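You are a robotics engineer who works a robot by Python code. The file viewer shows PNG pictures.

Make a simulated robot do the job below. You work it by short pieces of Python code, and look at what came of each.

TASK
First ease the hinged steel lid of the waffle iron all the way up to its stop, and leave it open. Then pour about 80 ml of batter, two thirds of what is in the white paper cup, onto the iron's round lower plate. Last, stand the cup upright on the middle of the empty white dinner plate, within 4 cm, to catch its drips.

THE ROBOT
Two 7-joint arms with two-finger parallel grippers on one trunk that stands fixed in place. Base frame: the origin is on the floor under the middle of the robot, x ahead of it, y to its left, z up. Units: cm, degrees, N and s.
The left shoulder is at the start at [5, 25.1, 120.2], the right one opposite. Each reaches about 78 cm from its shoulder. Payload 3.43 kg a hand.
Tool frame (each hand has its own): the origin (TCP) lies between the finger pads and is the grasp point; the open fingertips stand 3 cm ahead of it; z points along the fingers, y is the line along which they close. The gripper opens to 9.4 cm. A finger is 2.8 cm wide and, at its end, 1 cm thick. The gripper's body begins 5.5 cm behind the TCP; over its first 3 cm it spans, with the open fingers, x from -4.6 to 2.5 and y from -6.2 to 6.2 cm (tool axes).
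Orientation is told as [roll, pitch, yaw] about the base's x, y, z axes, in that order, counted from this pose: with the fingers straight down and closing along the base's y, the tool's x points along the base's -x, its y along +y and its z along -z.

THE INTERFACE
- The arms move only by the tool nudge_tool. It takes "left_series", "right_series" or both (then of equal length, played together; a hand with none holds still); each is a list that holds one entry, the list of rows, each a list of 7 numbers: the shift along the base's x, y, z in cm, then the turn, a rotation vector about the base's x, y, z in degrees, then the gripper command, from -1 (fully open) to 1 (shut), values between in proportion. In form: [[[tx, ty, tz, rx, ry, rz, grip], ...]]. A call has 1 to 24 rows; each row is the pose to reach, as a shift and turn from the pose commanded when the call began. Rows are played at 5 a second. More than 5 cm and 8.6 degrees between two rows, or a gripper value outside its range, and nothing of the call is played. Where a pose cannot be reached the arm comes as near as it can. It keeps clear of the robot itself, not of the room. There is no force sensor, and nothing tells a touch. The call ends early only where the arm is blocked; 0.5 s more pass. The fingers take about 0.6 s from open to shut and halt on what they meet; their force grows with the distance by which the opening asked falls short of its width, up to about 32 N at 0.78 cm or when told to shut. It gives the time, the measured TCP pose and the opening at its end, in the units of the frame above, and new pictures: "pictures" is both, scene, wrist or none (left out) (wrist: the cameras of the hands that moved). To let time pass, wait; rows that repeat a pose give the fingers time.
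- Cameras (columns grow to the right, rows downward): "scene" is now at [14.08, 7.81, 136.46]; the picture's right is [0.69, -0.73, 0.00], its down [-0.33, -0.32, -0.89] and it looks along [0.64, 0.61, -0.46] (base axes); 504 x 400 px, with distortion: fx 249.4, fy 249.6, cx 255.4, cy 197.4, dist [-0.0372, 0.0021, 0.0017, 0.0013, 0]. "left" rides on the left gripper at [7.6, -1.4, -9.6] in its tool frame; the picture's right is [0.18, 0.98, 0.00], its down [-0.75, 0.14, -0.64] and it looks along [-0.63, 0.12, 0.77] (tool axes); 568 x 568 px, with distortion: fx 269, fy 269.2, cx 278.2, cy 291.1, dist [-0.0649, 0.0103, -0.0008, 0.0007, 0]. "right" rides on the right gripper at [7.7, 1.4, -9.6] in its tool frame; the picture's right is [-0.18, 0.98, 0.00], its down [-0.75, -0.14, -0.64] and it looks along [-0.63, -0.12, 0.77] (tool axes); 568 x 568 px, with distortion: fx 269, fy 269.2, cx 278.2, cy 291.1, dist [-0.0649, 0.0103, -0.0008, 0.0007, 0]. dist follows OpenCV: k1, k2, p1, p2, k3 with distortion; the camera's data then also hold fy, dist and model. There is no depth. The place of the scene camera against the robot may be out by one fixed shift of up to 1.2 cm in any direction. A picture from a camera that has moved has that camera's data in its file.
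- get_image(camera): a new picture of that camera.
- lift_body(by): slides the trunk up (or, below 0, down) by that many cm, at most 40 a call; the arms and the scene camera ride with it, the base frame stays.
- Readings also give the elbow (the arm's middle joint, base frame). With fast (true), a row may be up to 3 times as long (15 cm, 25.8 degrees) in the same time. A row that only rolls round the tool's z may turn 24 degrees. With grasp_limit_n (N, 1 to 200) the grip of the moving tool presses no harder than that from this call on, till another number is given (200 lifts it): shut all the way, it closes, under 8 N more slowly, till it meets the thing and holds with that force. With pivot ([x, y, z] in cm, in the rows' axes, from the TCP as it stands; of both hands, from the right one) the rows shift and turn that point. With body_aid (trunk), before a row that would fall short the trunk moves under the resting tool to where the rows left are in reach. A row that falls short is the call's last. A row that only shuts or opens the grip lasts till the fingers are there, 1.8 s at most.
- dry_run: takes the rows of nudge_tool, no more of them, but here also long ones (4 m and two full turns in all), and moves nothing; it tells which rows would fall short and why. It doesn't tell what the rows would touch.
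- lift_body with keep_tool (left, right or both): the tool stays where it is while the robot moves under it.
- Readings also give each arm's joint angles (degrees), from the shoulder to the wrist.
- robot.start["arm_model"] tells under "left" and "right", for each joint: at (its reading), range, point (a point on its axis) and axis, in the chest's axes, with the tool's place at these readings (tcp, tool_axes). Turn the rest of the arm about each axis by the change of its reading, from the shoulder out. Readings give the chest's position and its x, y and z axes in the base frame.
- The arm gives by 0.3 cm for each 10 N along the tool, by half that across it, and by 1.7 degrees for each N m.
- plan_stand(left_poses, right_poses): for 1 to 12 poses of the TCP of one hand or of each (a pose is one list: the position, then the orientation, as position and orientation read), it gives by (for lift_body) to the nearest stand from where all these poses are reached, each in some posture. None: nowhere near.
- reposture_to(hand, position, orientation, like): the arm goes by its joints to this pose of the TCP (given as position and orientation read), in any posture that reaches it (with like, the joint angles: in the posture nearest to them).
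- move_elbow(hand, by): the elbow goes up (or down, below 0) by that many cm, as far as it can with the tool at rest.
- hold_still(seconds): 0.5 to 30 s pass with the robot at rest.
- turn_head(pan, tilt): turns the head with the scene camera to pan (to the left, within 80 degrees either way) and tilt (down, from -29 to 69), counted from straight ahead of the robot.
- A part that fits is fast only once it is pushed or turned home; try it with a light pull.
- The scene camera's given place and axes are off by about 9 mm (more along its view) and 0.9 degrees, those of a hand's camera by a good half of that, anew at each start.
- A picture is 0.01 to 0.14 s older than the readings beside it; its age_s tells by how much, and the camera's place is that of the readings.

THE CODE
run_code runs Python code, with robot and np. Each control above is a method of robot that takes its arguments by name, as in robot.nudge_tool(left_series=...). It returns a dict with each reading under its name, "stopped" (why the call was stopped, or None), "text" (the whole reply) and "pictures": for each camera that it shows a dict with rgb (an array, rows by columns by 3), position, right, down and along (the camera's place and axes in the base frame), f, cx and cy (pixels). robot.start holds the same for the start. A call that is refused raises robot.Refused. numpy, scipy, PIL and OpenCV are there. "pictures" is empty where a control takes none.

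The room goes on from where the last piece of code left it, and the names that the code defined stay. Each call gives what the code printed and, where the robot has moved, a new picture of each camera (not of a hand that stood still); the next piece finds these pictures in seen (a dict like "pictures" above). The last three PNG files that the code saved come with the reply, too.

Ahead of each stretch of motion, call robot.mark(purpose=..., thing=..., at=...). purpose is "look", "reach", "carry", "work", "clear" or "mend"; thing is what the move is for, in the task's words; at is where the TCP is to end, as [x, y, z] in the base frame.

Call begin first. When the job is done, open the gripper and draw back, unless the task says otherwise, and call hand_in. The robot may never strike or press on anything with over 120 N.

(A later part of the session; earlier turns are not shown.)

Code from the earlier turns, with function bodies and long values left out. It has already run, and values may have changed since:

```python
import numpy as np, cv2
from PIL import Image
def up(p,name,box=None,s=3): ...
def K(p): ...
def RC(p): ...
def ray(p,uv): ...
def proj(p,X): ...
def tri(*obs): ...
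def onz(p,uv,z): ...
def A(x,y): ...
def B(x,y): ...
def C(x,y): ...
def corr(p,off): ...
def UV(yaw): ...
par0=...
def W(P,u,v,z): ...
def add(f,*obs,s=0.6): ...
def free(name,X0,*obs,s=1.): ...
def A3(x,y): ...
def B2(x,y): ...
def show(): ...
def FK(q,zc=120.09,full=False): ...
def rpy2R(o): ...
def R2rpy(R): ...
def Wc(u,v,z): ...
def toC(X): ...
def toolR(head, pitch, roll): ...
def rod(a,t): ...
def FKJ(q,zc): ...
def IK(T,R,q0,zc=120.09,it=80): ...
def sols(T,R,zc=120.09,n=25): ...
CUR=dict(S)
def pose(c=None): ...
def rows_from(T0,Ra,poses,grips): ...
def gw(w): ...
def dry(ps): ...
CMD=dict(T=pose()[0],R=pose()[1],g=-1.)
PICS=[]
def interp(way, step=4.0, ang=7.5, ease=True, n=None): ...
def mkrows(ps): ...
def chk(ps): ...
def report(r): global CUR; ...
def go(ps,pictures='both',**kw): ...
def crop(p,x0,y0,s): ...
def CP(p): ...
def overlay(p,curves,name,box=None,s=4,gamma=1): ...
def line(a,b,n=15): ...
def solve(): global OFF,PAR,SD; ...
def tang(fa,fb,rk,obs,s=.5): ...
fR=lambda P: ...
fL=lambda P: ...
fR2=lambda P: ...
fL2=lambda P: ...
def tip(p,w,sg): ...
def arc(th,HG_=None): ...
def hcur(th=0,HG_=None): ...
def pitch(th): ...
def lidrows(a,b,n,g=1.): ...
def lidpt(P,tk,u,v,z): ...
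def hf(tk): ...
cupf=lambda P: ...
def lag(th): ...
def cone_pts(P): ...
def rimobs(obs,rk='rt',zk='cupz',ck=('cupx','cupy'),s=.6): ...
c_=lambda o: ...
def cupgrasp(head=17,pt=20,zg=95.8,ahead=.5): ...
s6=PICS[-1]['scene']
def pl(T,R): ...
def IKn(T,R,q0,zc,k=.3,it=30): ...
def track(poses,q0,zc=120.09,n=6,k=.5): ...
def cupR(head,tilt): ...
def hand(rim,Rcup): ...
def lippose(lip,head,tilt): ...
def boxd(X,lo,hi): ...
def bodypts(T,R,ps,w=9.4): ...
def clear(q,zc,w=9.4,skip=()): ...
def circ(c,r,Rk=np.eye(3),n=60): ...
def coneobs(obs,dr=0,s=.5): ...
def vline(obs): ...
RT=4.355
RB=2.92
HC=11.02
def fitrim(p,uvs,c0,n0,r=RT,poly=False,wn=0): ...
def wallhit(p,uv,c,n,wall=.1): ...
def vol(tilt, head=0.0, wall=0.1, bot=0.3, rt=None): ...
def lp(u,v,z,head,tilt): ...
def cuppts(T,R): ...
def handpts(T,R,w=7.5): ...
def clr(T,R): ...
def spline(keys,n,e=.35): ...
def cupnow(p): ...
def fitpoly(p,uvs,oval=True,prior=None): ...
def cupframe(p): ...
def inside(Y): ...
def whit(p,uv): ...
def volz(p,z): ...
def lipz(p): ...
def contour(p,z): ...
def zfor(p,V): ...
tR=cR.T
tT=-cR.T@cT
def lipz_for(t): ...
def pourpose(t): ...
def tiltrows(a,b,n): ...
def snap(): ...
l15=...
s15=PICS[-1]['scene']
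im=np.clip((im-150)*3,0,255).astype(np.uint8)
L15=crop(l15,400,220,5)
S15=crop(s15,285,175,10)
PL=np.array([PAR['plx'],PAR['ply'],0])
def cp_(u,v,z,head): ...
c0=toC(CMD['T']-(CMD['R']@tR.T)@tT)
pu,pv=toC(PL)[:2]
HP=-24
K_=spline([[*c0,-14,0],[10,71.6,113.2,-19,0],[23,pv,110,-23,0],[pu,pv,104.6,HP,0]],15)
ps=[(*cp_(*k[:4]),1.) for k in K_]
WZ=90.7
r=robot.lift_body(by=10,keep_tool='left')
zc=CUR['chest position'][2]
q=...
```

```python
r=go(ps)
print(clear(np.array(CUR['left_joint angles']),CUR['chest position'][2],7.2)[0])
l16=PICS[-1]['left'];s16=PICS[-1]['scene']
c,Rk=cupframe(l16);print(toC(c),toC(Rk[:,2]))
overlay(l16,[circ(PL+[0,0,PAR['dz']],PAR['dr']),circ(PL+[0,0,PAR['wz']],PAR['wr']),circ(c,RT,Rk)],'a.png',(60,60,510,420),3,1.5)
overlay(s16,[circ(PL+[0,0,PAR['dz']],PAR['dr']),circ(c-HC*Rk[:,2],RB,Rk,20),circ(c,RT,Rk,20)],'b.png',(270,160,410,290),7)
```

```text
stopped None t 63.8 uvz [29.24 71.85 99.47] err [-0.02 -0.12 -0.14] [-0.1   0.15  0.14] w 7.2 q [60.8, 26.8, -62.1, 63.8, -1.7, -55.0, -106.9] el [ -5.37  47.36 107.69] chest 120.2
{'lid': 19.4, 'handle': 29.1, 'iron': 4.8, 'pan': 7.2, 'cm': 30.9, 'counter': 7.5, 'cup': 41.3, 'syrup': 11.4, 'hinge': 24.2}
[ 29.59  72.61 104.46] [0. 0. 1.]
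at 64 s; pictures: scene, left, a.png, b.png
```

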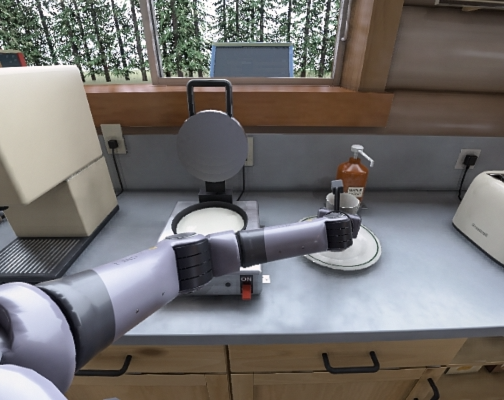

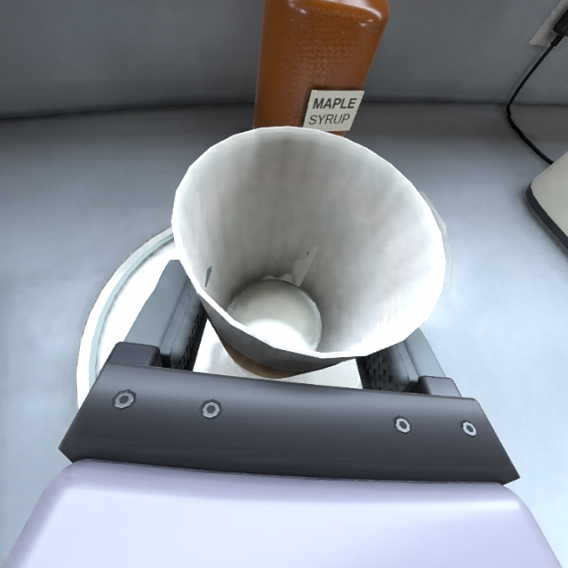

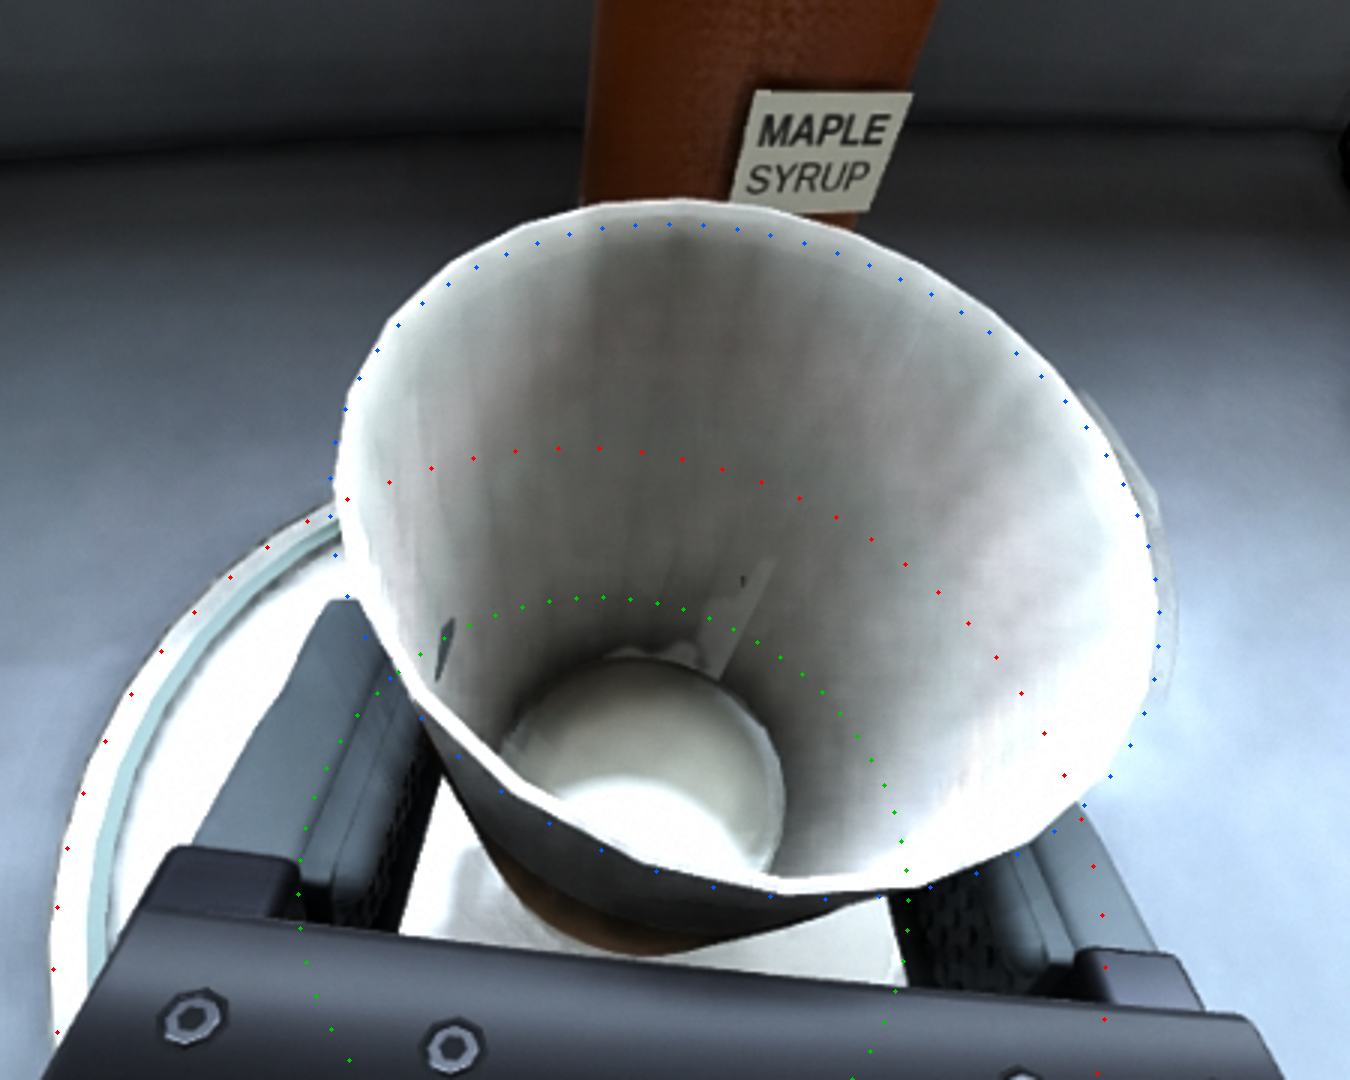

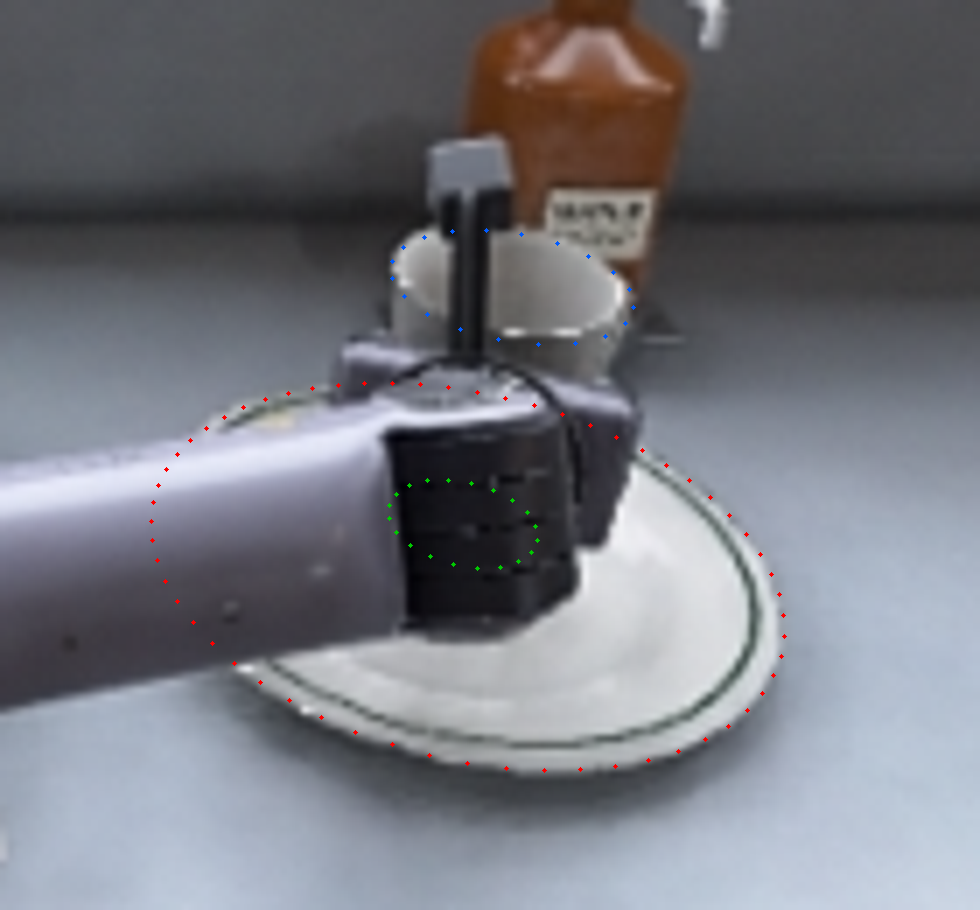

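```python
ps=[(*cp_(pu,pv+.1,z,HP),1.) for z in(104.1,103.2,102.4,101.95,101.7,101.6)]
r=go(ps)
l17=PICS[-1]['left']
print(clear(np.array(CUR['left_joint angles']),CUR['chest position'][2],7.2)[0])
a=l16['rgb'][100:400,150:470].astype(float).mean(2);b=l17['rgb'][100:400,150:470].astype(float).mean(2)
Image.fromarray(np.dstack([a,b,b]).astype(np.uint8)).resize((960,900),Image.BICUBIC).save('a.png')
```

```text
stopped None t 65.2 uvz [29.15 72.08 96.65] err [-0.11  0.01  0.04] [-0.21  0.16  0.05] w 7.2 q [58.9, 25.3, -62.7, 59.7, -4.9, -51.6, -103.6] el [ -4.79  46.06 106.48] chest 120.2
{'lid': 19.3, 'handle': 30.1, 'iron': 3.1, 'pan': 6.4, 'cm': 31.4, 'counter': 4.6, 'cup': 41.9, 'syrup': 11.3, 'hinge': 24.0}
at 65 s; pictures: scene, left, a.png
```

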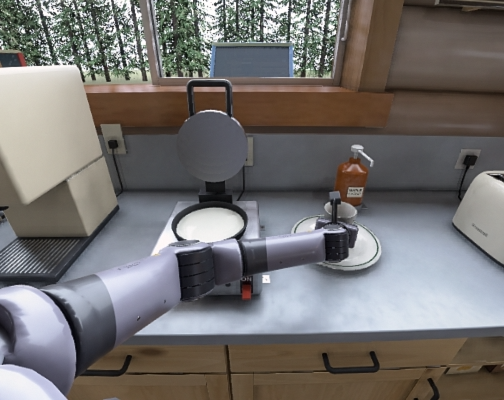

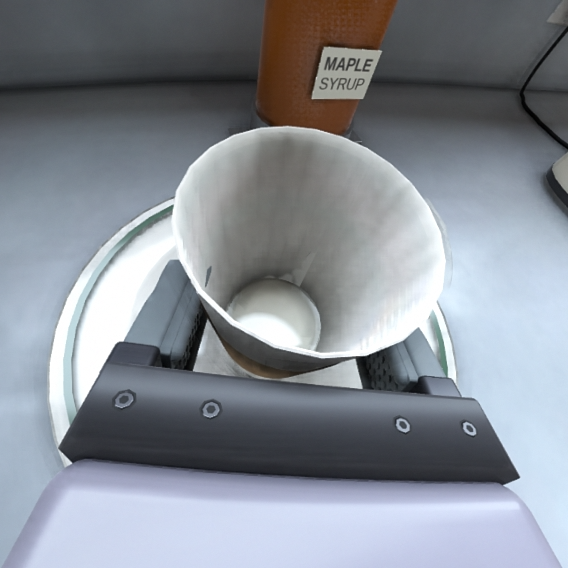

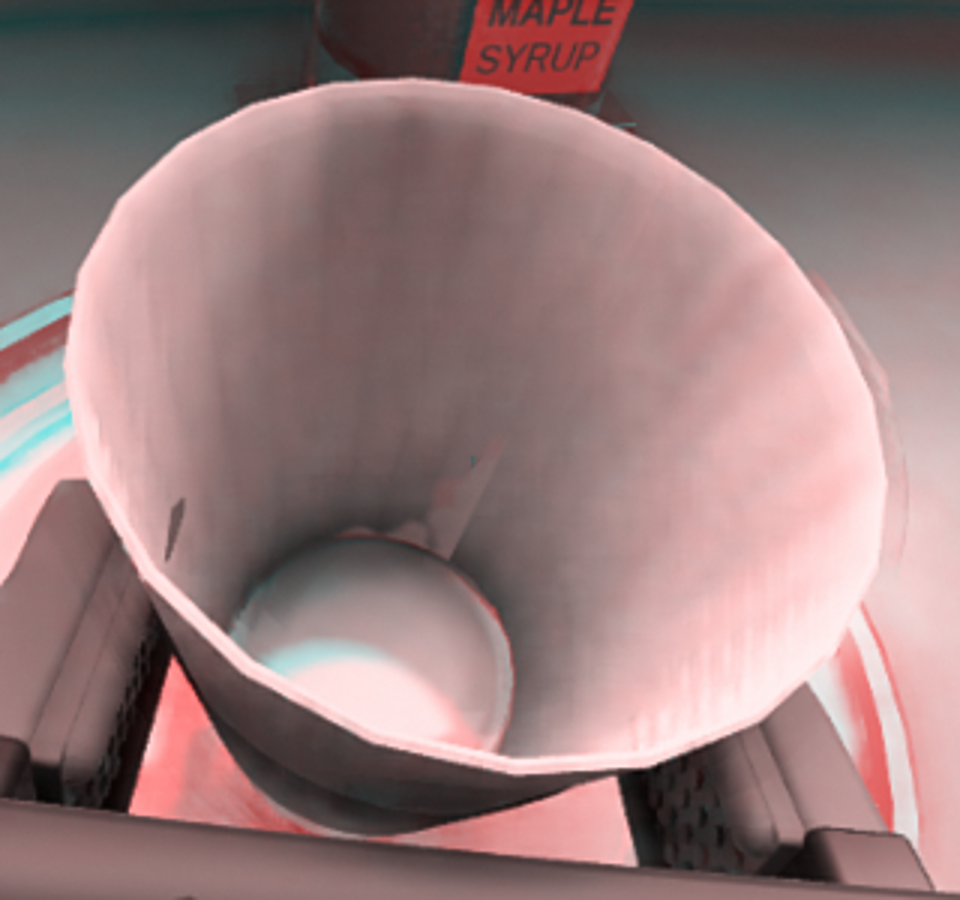

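```python
Tp,Rp=cp_(pu,pv+.1,101.38,HP)
r=go([(Tp,Rp,1.)],pictures='none')
Te=Tp-15*Rp[:,2]+[0,0,7]
robot.mark(purpose='clear',thing='white paper cup',at=list(map(float,Te)))
ps=[(Tp,Rp,-1.)]+[(Tp-d*Rp[:,2]+[0,0,z],Rp,-1.) for d,z in((.7,0),(2.4,0),(4.8,0),(7.4,.3),(10,1.5),(12.3,3.4),(14,5.4),(15,7))]
if chk(ps):
    r=go(ps)
    l18=PICS[-1]['left'];s18=PICS[-1]['scene']
    overlay(l18,[circ(PL+[0,0,PAR['dz']],PAR['dr']),circ(PL+[0,0,90.6],RB,n=30),circ(PL+[0,0,101.6],RT,n=30)],'a.png',(130,100,430,400),4,1.3)
    up(s18,'b.png',(90,60,400,320),4)
```

```text
stopped None t 65.7 uvz [29.13 71.87 96.62] err [-0.13 -0.2   0.23] [ 0.05 -0.    0.25] w 7.21 q [58.8, 25.0, -62.8, 59.4, -5.4, -51.4, -103.3] el [ -4.7   46.05 106.51] chest 120.05
9 every row is in reach
stopped None t 68.5 uvz [ 23.55  59.36 108.96] err [-0.04 -0.   -0.03] [ 0.05 -0.    0.25] w 9.41 q [58.5, 37.7, -58.1, 107.5, 2.7, -88.2, -109.6] el [-10.56  48.51 108.28] chest 120.22
at 68 s; pictures: scene, left, a.png, b.png
```

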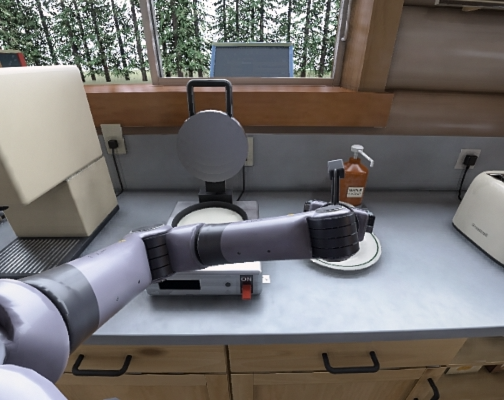

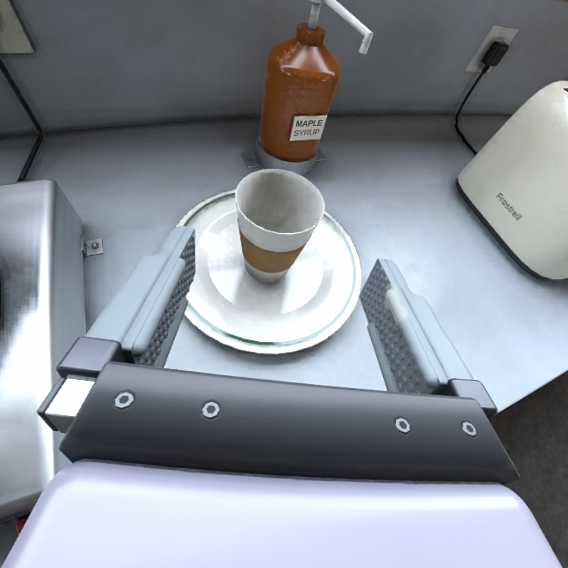

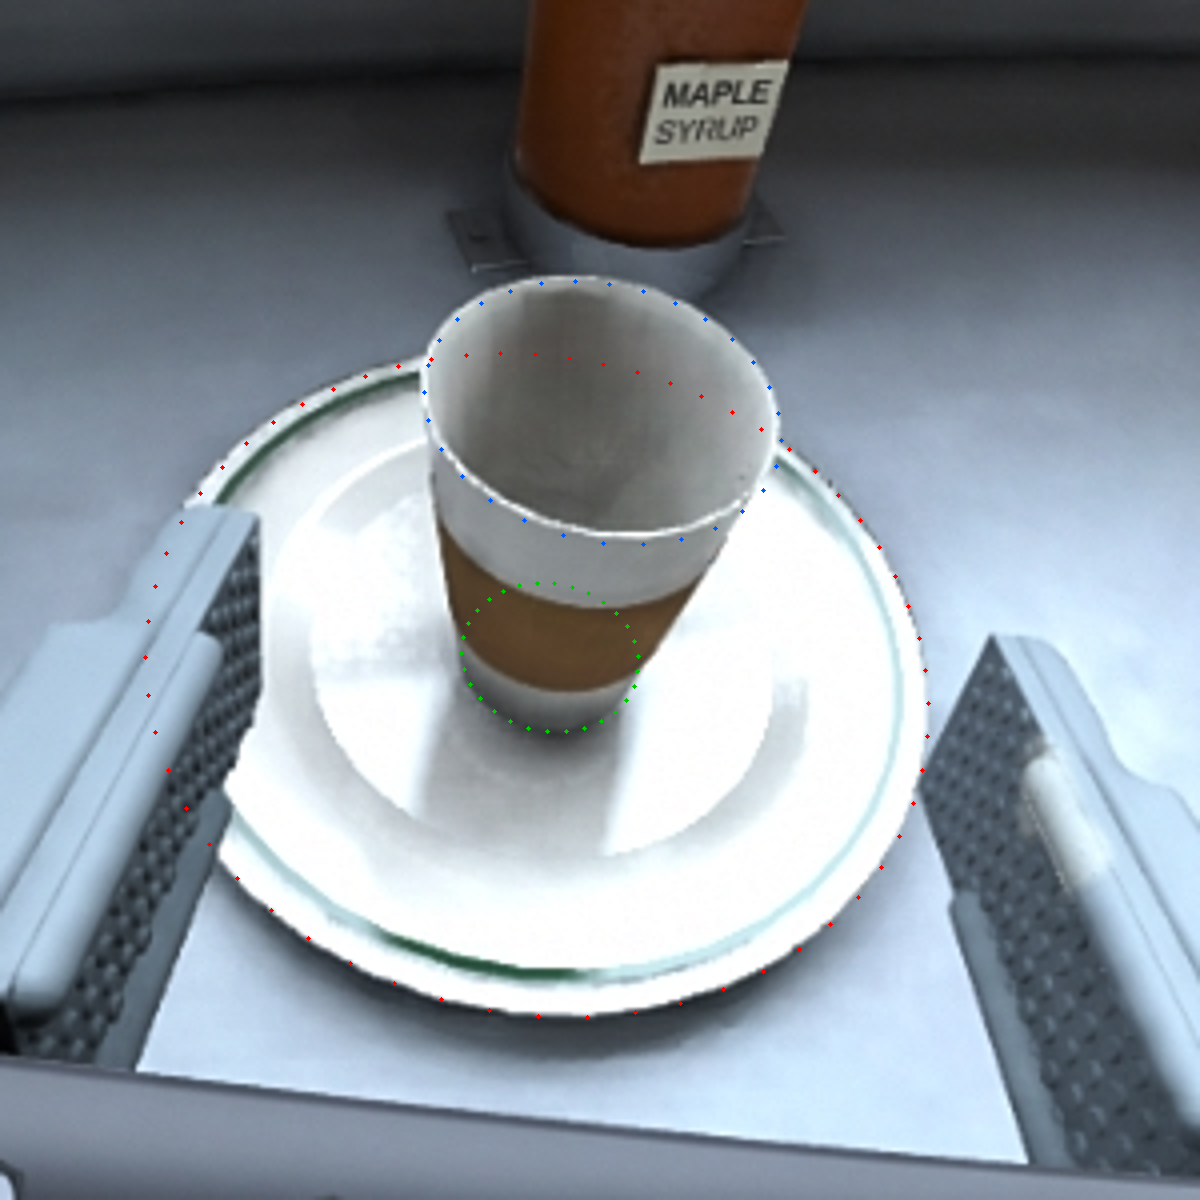

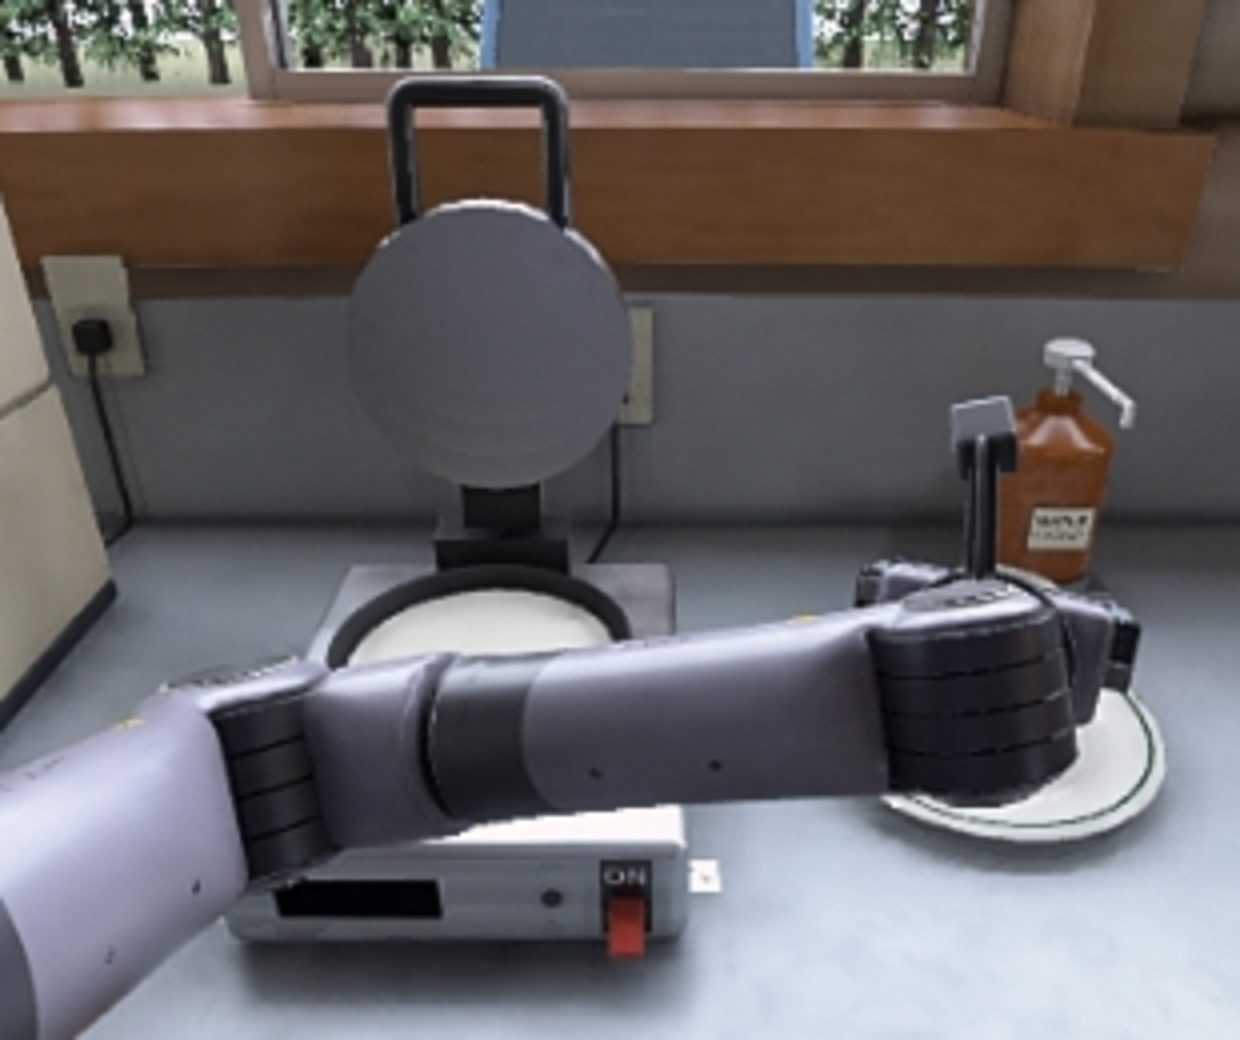

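```python
a=s6['rgb'].astype(float).mean(2);b=s18['rgb'].astype(float).mean(2)
print(s6['position'],s18['position'])
Image.fromarray(np.dstack([a,b,b]).astype(np.uint8)).crop((150,65,290,225)).resize((840,960),Image.BICUBIC).save('a.png')
up(s16,'b.png',(120,170,300,310),6);up(s15,'c.png',(110,140,300,290),6)
```

```text
[ 14.08   7.82 136.36] [ 14.09   7.82 136.42]
at 68 s; pictures: a.png, b.png, c.png
```

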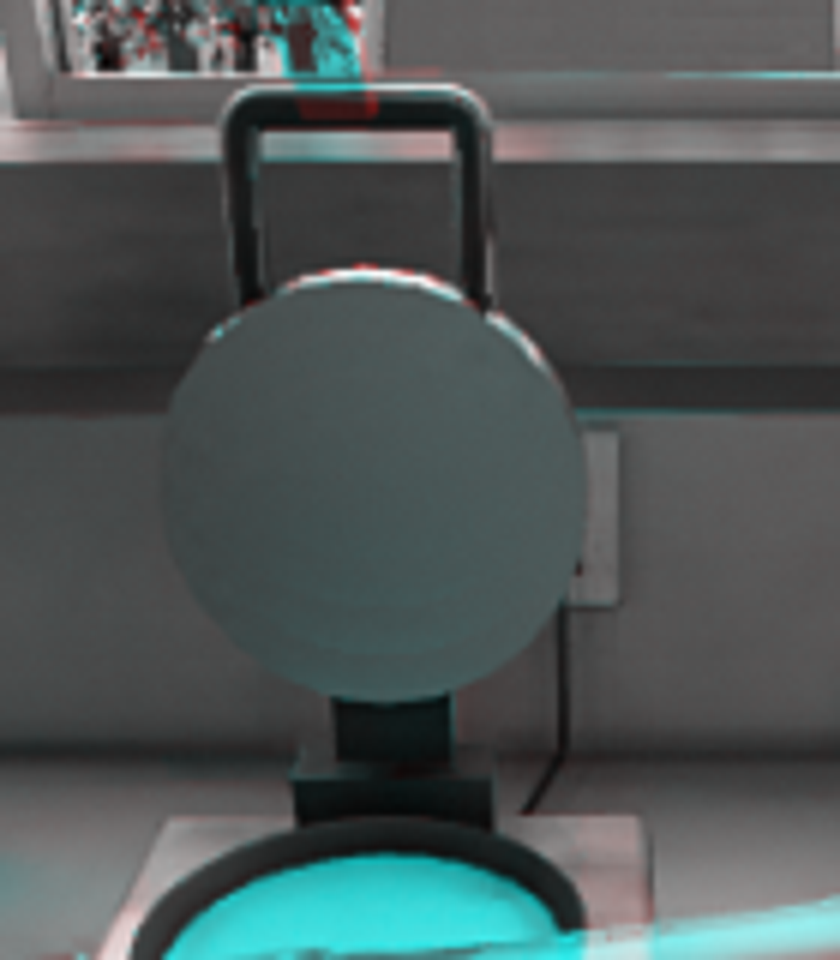

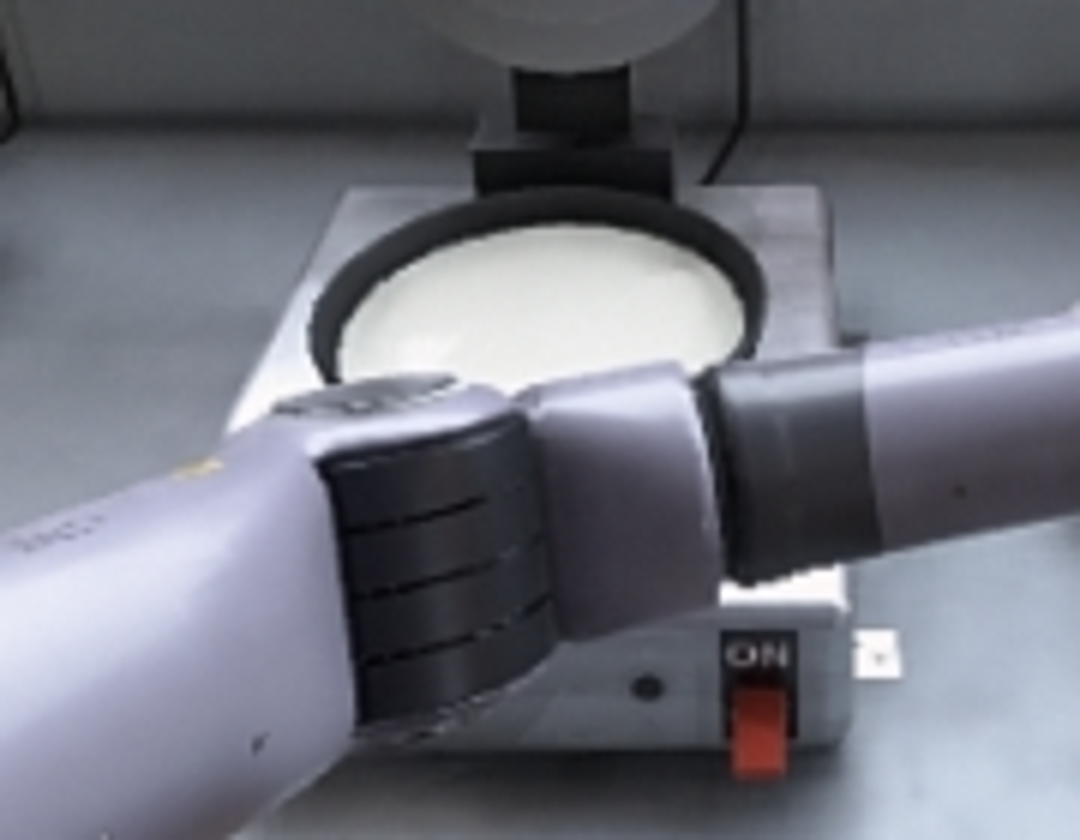

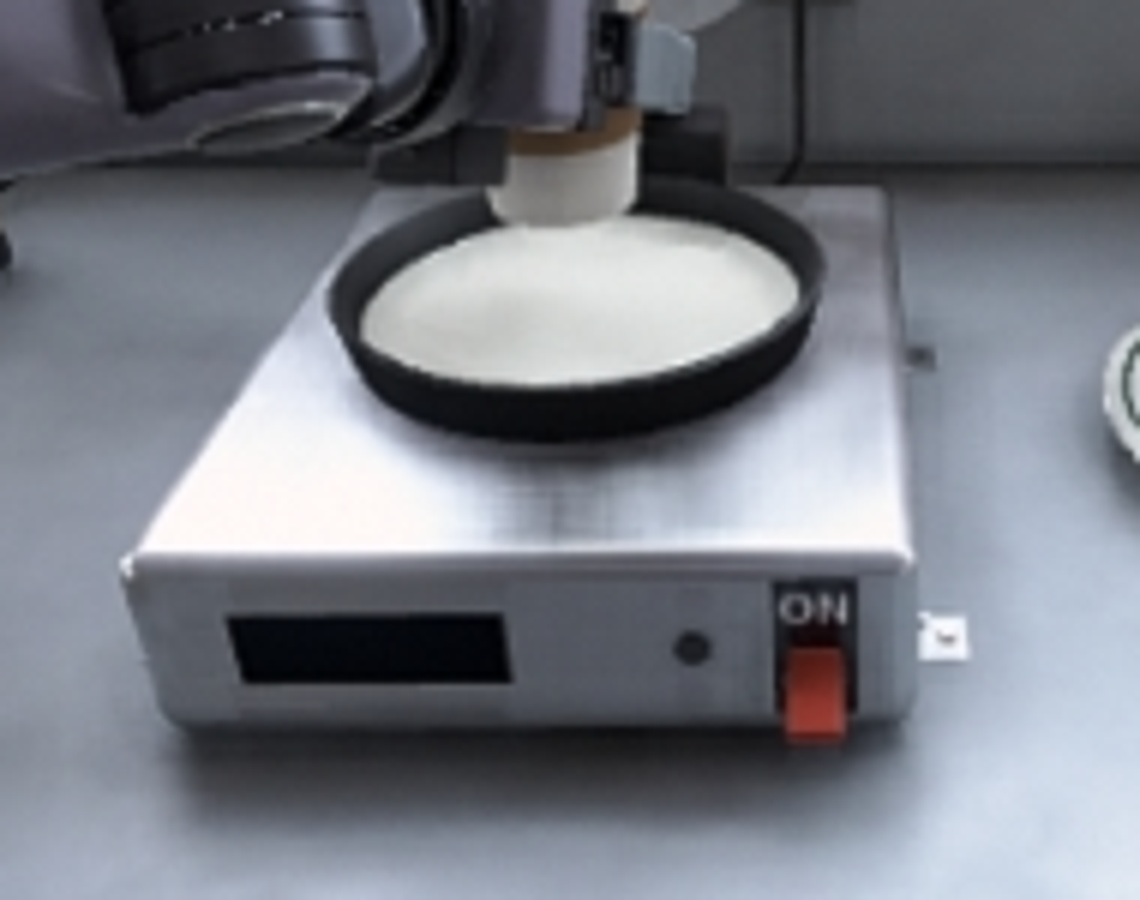

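Request:
hand_in()

```text
Handed in.
```

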